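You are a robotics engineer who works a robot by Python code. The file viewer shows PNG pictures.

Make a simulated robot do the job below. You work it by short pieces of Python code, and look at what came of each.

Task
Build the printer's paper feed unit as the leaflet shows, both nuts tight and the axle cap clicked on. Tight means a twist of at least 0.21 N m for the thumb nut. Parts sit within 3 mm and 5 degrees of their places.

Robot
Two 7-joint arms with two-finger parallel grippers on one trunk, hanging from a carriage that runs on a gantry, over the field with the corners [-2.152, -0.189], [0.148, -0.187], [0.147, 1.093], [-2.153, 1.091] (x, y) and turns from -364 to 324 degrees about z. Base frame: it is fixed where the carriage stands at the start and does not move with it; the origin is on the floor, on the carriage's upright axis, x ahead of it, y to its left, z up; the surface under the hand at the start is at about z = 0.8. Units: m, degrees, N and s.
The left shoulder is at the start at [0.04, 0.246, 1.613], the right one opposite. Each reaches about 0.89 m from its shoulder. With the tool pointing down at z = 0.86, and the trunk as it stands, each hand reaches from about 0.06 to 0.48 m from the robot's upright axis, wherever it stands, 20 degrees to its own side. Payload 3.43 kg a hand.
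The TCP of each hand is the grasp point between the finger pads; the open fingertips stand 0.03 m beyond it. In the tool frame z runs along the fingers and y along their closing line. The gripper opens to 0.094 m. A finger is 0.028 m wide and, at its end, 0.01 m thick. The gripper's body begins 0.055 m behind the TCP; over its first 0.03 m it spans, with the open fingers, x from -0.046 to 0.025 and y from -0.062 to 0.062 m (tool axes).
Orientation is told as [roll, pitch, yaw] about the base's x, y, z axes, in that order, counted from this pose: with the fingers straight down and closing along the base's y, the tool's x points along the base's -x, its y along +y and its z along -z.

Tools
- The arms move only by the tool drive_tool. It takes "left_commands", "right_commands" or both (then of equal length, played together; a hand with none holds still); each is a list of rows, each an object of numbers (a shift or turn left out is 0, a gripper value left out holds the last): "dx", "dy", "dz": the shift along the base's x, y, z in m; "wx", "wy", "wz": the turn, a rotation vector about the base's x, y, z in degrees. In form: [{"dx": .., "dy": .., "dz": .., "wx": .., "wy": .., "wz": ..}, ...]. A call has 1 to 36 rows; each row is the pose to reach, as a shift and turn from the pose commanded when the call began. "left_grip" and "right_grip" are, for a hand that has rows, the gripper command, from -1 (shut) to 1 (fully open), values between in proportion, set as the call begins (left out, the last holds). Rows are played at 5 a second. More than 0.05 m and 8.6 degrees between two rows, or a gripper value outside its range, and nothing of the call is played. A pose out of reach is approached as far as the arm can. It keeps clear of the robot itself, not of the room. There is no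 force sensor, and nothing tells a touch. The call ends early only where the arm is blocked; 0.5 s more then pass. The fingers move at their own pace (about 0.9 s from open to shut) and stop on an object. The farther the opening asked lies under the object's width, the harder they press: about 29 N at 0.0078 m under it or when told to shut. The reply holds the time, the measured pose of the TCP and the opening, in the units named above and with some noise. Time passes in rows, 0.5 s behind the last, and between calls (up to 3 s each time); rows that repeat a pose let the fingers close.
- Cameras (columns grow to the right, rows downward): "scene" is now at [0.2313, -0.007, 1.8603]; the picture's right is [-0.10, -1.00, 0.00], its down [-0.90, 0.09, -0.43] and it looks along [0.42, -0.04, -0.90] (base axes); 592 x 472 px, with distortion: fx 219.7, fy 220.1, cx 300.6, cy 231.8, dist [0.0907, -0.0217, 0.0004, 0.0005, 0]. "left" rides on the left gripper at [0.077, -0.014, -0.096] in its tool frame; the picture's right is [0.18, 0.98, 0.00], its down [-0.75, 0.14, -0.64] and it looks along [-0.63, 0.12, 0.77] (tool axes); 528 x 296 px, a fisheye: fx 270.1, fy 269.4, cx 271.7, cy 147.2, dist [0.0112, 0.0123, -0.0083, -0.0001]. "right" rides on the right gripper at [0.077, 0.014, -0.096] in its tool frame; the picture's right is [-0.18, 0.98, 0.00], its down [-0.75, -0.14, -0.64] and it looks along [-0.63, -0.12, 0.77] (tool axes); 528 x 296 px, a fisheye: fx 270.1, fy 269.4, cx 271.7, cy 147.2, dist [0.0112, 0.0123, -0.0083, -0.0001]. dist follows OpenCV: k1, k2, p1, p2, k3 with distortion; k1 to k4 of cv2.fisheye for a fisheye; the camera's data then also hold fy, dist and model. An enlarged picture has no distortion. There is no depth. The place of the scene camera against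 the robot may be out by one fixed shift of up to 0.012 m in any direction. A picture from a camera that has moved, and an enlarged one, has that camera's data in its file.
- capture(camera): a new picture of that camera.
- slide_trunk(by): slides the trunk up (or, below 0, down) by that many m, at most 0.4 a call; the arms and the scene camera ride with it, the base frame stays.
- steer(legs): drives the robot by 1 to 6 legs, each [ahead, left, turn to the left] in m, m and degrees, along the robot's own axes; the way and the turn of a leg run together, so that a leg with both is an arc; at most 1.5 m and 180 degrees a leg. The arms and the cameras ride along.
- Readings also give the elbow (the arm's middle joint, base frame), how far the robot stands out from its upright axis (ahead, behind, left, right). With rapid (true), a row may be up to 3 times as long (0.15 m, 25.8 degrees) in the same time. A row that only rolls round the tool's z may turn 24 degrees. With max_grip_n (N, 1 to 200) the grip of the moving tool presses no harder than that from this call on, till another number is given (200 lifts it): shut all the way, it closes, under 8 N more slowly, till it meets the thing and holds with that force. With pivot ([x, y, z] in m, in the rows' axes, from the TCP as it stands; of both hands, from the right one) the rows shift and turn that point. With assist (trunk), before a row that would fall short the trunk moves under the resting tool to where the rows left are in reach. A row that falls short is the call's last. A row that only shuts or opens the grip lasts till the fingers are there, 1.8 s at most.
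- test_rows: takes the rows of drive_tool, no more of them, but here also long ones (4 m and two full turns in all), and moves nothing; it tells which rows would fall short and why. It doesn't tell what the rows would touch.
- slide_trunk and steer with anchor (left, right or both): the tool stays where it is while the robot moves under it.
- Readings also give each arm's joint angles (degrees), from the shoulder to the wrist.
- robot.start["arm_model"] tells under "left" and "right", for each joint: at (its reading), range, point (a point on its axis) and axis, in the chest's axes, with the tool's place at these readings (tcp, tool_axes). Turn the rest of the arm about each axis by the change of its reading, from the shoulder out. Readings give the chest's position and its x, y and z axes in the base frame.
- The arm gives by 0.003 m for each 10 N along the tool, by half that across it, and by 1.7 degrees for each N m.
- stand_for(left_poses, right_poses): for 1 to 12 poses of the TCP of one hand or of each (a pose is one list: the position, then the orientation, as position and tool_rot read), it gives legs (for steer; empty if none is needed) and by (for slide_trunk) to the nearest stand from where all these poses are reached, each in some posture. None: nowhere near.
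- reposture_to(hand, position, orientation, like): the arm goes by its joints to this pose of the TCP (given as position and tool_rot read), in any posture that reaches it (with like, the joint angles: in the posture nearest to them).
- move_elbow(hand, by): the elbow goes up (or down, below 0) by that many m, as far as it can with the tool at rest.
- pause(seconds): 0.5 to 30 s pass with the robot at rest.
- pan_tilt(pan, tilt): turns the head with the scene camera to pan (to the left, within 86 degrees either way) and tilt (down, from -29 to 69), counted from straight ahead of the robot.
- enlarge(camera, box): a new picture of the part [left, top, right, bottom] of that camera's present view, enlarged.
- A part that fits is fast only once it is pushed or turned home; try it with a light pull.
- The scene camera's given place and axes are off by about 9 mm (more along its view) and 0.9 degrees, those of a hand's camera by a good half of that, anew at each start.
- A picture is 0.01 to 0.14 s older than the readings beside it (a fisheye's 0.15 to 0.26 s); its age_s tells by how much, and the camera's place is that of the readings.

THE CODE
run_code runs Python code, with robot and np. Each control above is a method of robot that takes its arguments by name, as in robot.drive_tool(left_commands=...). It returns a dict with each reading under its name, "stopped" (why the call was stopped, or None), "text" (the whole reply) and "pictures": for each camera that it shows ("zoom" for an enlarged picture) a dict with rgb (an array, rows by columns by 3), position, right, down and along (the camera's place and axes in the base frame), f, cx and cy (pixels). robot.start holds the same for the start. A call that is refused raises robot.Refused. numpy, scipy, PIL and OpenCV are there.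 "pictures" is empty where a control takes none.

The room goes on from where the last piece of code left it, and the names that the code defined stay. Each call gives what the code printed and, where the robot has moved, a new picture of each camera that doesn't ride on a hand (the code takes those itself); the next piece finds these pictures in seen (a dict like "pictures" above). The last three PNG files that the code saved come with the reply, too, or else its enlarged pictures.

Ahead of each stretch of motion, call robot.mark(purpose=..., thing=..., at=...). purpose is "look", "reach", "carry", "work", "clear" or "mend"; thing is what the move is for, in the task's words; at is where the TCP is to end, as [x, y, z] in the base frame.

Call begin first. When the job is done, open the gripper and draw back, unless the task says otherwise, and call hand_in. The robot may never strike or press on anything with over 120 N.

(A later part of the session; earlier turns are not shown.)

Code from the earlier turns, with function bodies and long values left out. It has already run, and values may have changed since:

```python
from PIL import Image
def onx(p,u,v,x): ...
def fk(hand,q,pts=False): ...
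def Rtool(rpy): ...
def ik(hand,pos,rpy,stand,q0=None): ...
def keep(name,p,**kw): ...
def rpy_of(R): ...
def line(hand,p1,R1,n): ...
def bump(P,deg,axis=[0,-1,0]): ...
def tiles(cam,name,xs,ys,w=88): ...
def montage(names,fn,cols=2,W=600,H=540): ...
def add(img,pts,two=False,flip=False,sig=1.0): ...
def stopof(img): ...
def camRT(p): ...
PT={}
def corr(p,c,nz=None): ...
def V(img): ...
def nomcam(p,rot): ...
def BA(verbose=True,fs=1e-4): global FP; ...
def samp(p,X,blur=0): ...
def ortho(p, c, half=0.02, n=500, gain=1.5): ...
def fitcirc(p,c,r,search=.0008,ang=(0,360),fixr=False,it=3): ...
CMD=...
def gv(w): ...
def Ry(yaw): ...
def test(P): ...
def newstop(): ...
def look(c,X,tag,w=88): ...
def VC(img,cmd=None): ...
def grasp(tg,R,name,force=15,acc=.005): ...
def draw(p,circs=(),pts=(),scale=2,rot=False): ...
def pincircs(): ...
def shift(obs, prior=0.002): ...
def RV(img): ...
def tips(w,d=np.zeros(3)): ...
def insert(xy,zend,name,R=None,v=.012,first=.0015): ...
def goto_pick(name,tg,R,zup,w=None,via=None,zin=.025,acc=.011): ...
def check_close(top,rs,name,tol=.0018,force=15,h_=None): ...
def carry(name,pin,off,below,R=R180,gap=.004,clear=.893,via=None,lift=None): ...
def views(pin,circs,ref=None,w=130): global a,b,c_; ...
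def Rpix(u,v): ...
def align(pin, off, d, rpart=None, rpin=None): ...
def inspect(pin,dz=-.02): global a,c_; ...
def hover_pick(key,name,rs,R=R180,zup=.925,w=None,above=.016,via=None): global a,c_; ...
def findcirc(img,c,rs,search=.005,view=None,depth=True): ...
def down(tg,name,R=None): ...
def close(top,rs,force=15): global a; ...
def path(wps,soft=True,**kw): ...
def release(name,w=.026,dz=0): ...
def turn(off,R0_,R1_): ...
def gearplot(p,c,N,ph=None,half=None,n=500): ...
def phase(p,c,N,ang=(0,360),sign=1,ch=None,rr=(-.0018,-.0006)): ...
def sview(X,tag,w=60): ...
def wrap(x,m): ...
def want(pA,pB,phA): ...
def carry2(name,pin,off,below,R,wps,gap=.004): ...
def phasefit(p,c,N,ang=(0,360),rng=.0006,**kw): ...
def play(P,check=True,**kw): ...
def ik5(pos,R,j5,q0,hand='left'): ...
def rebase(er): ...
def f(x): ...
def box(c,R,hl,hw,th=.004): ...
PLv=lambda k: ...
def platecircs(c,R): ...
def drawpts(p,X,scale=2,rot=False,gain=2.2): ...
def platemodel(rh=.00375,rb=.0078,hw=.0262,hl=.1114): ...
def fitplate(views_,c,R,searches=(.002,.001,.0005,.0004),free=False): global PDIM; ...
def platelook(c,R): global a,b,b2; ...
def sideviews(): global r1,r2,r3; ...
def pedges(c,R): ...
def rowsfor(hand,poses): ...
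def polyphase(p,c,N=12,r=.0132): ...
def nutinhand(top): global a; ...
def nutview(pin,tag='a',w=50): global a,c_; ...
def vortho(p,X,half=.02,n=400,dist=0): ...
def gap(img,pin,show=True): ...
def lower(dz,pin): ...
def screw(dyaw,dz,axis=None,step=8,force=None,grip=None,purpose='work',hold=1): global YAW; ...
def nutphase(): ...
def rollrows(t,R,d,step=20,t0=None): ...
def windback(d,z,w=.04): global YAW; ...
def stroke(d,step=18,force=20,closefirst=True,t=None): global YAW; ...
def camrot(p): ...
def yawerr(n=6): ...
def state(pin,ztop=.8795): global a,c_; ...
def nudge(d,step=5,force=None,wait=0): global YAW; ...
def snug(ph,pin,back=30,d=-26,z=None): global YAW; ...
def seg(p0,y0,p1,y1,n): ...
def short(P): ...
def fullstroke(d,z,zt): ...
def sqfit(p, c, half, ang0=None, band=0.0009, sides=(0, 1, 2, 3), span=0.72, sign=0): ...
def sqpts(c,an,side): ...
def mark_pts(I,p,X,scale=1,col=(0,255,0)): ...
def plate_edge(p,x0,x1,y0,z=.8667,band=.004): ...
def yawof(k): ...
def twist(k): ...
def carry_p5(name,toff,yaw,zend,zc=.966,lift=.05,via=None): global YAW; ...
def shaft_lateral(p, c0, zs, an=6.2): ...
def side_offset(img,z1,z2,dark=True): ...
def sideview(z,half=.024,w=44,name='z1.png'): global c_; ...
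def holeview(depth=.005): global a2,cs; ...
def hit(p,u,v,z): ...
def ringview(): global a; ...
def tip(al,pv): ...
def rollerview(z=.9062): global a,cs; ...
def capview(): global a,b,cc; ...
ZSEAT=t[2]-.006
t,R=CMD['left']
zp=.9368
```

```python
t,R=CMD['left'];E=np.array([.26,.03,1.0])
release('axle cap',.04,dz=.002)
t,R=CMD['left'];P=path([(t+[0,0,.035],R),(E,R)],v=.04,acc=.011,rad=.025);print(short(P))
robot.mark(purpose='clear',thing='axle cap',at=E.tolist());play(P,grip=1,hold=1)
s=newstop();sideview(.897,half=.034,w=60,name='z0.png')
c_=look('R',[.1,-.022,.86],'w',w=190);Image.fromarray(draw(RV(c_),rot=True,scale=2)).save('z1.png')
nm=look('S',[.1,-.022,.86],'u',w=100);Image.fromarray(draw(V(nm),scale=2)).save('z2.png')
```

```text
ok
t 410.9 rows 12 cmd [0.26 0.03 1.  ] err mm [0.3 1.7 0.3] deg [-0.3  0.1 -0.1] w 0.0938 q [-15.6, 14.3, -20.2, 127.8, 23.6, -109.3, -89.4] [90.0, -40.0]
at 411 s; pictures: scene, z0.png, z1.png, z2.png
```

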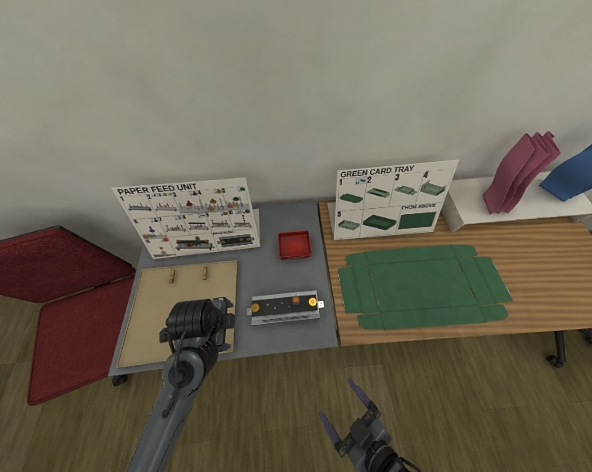

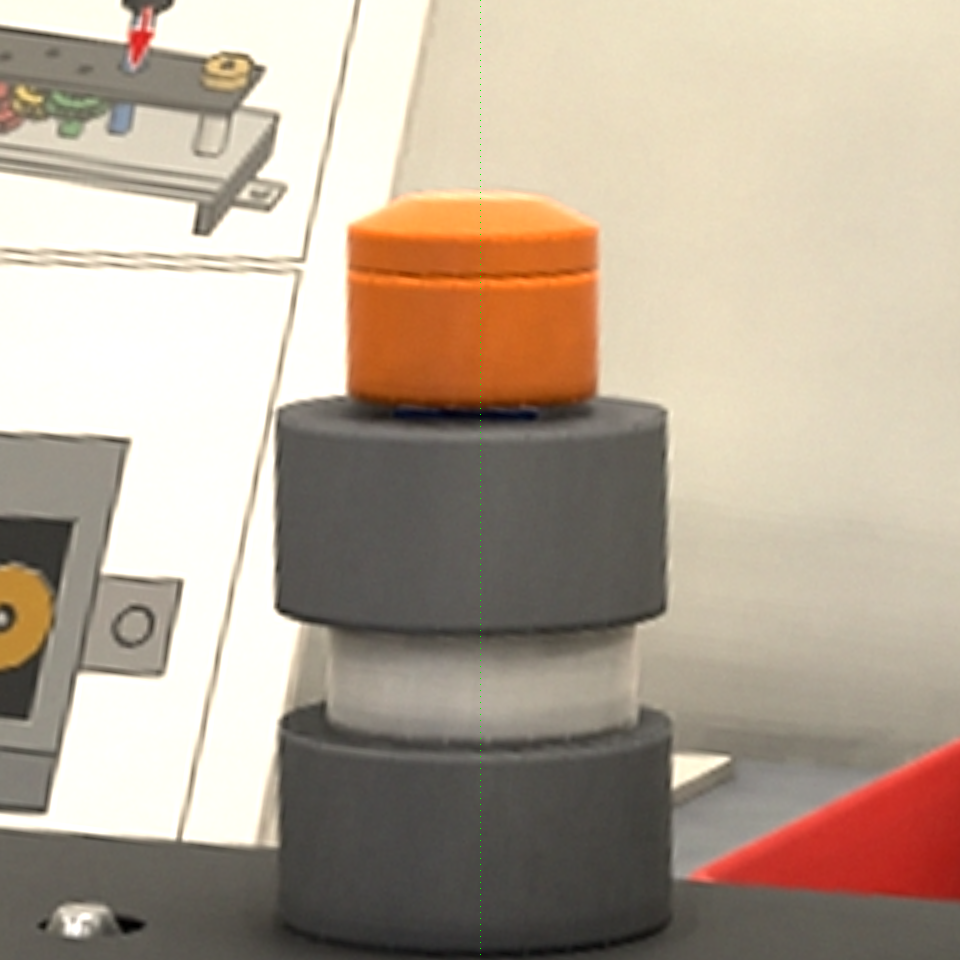

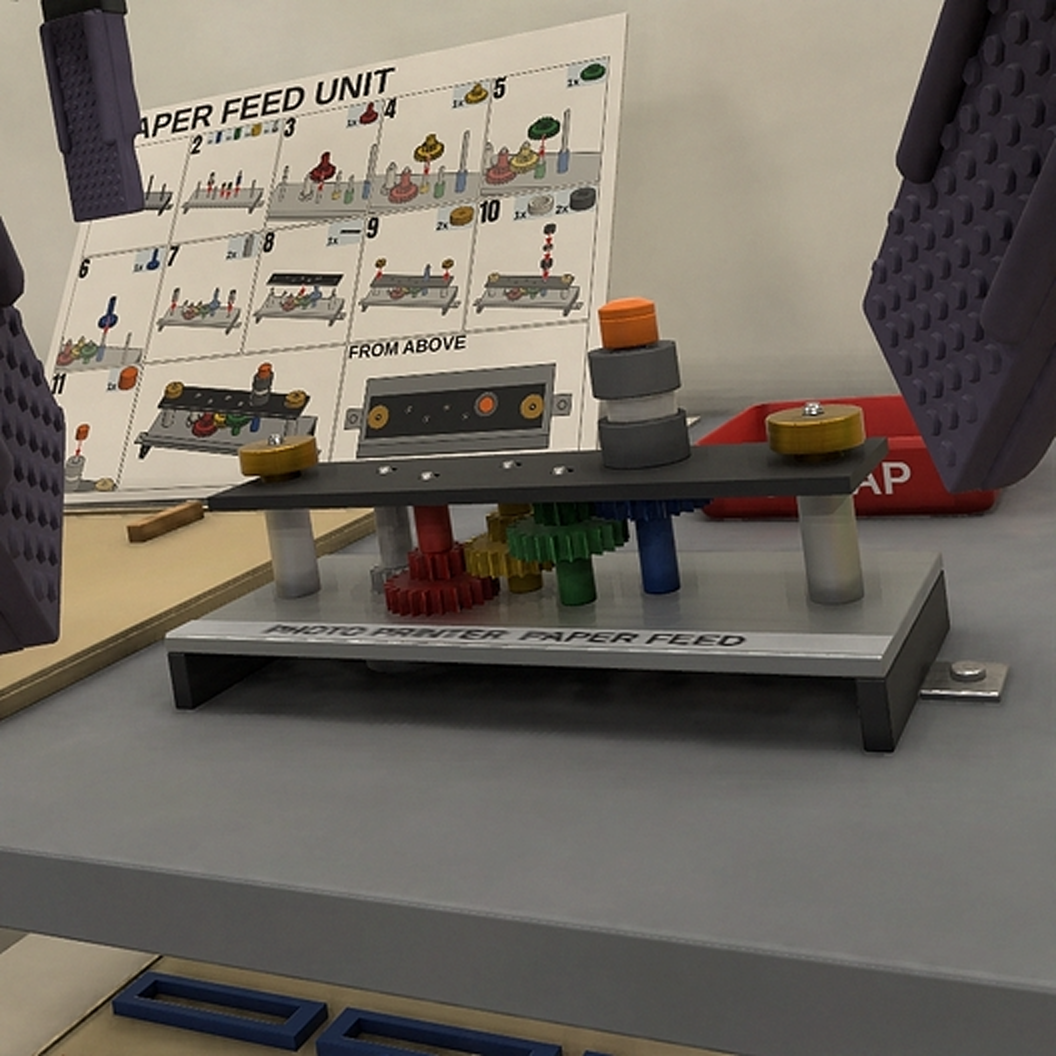

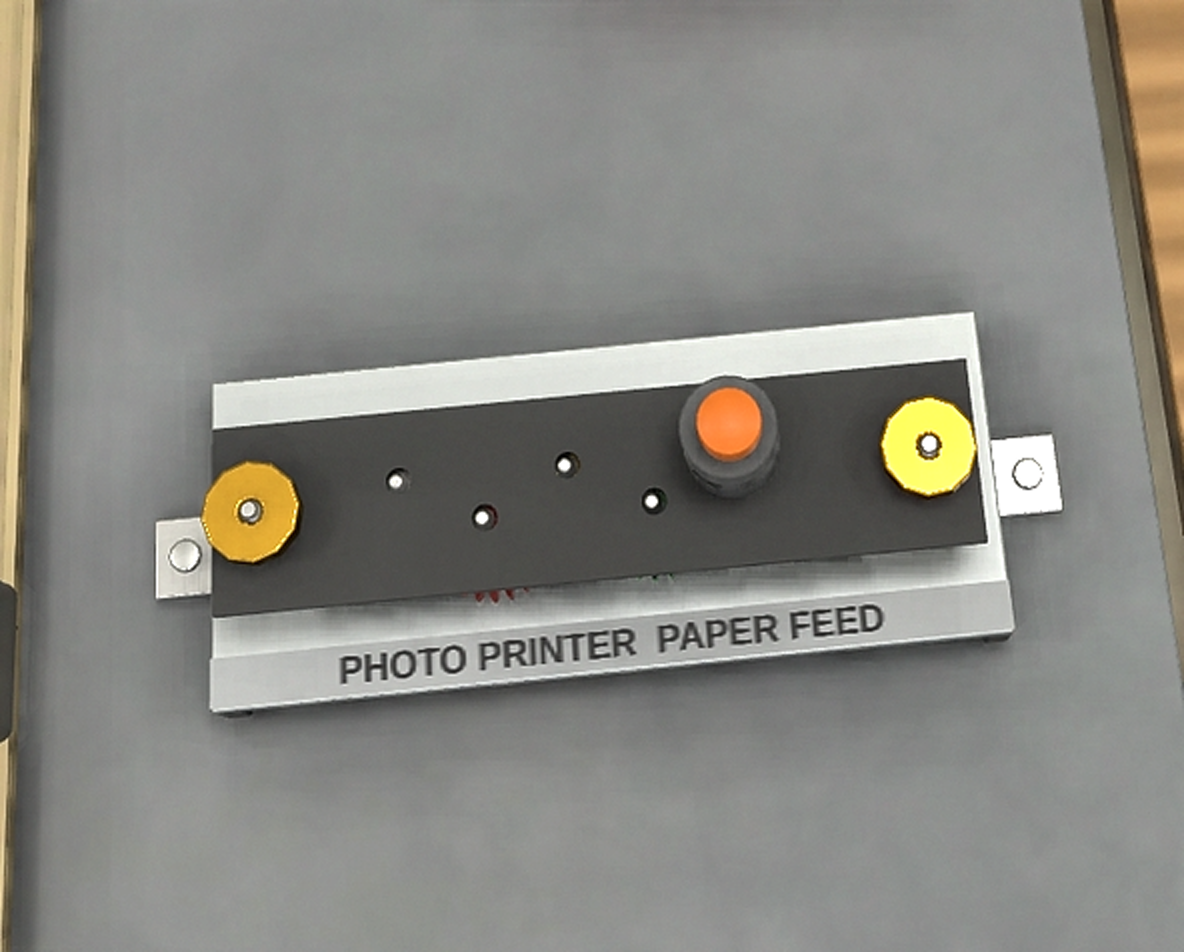

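```python
c_=look('R',[.11,-.022,.845],'g',w=90);Image.fromarray(np.clip(draw(RV(c_),rot=True,scale=2)*1.5,0,255).astype(np.uint8)).save('z0.png')
ims=[]
for k in ('s1','s2'):
    nm=look('R',PT[k]-[0,0,.008],k,w=30);I,g=vortho(RV(nm),PT[k]-[0,0,.008],.02,500);ims.append(np.clip(I*2,0,255).astype(np.uint8))
for k in ('s1','s2'):
    nm=look('S',PT[k],k,w=22);c=findcirc(nm,np.r_[PT[k][:2],.8797],[.0134],.004,view=V(nm));polyphase(V(nm),c,r=.0133);ims.append(ortho(V(nm),c,.02,500,gain=1))
montage(ims,'z1.png')
nm=look('S',[.45,-.08,.81],'t',w=190);Image.fromarray(draw(V(nm),scale=2)).save('z2.png')
```

```text
circ [ 0.1967 -0.0225  0.8797] D 26.73 q 0.43
  by size [ 0.1971 -0.0228  0.8776]
  poly c [ 0.1968 -0.0224] flats 26.47 normal at 19.1 inl 0.59
  circ [ 0.0014 -0.0229  0.8797] D 26.12 q 0.38
  by size [ 0.0001 -0.026   0.8592]
  poly c [ 0.0014 -0.023 ] flats 25.8 normal at 7.1 inl 0.75
at 411 s; pictures: z0.png, z1.png, z2.png
```

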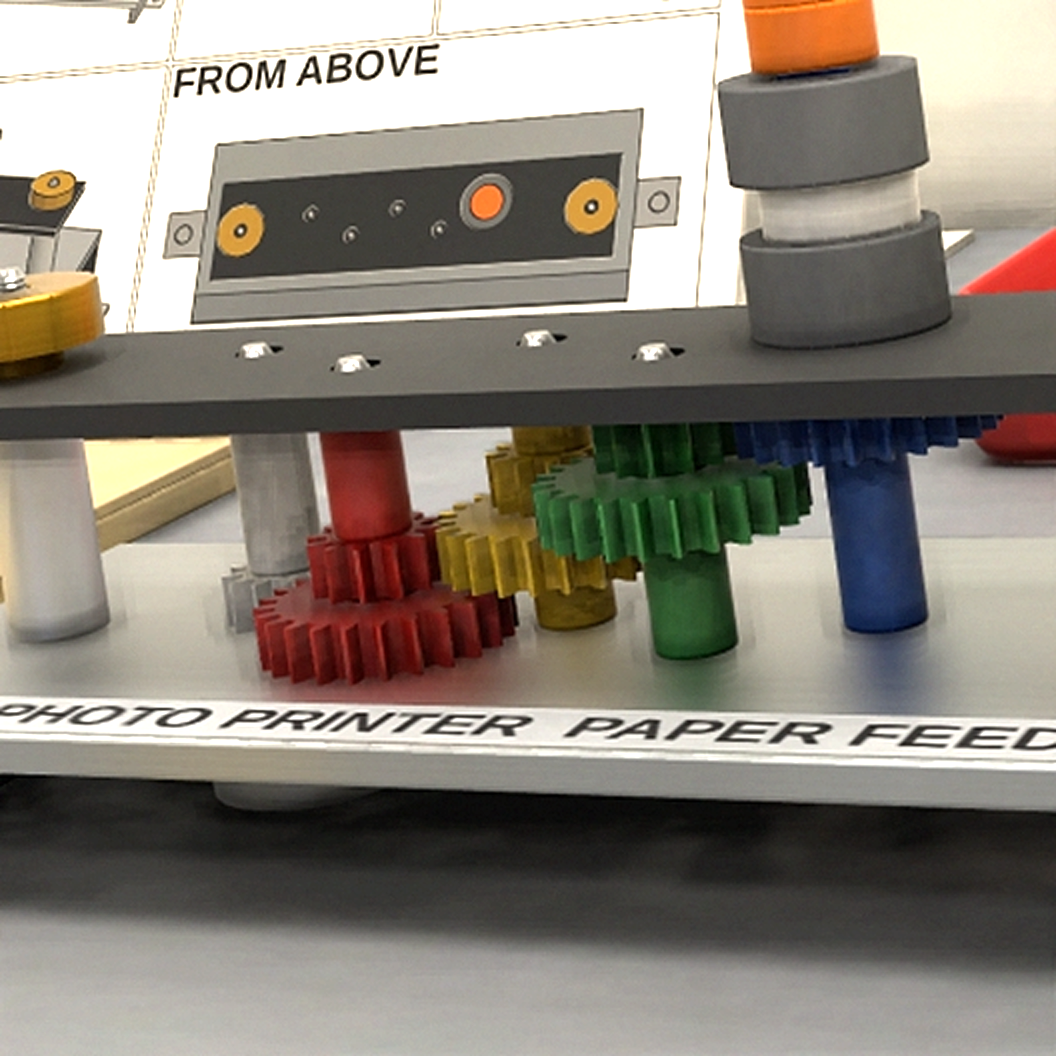

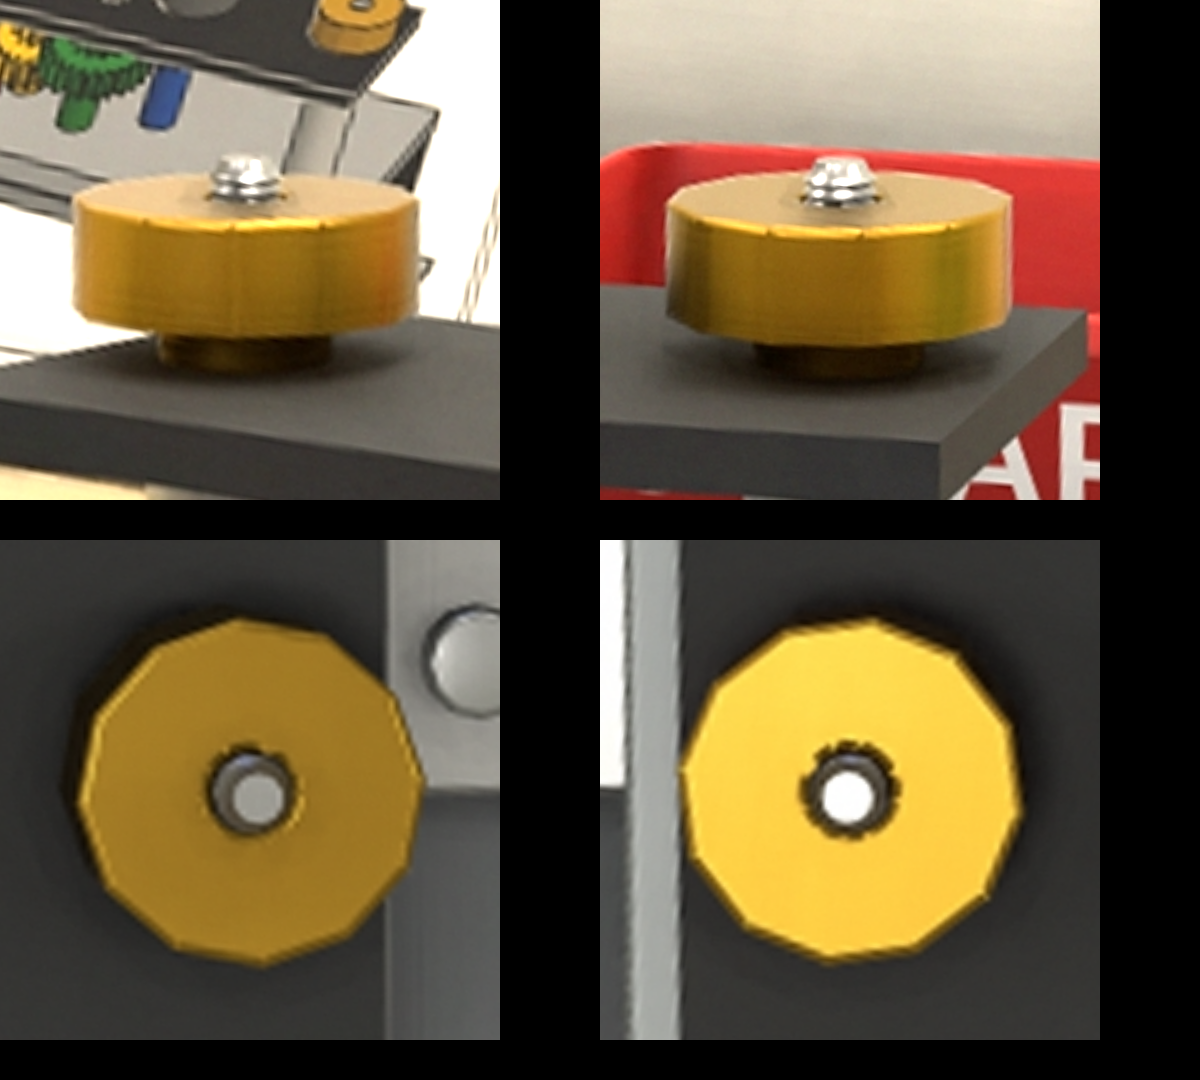

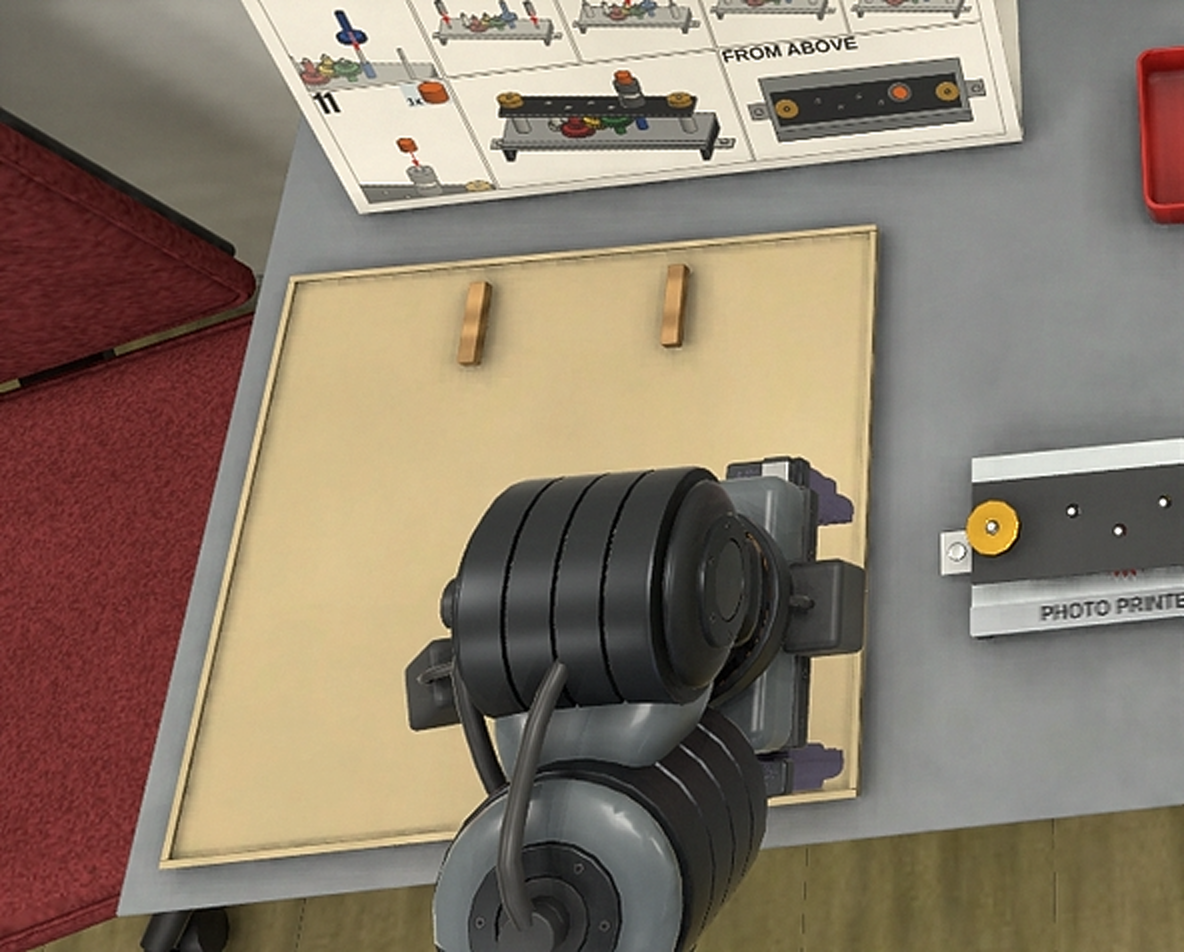

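Request:
hand_in()

```text
Handed in.
```

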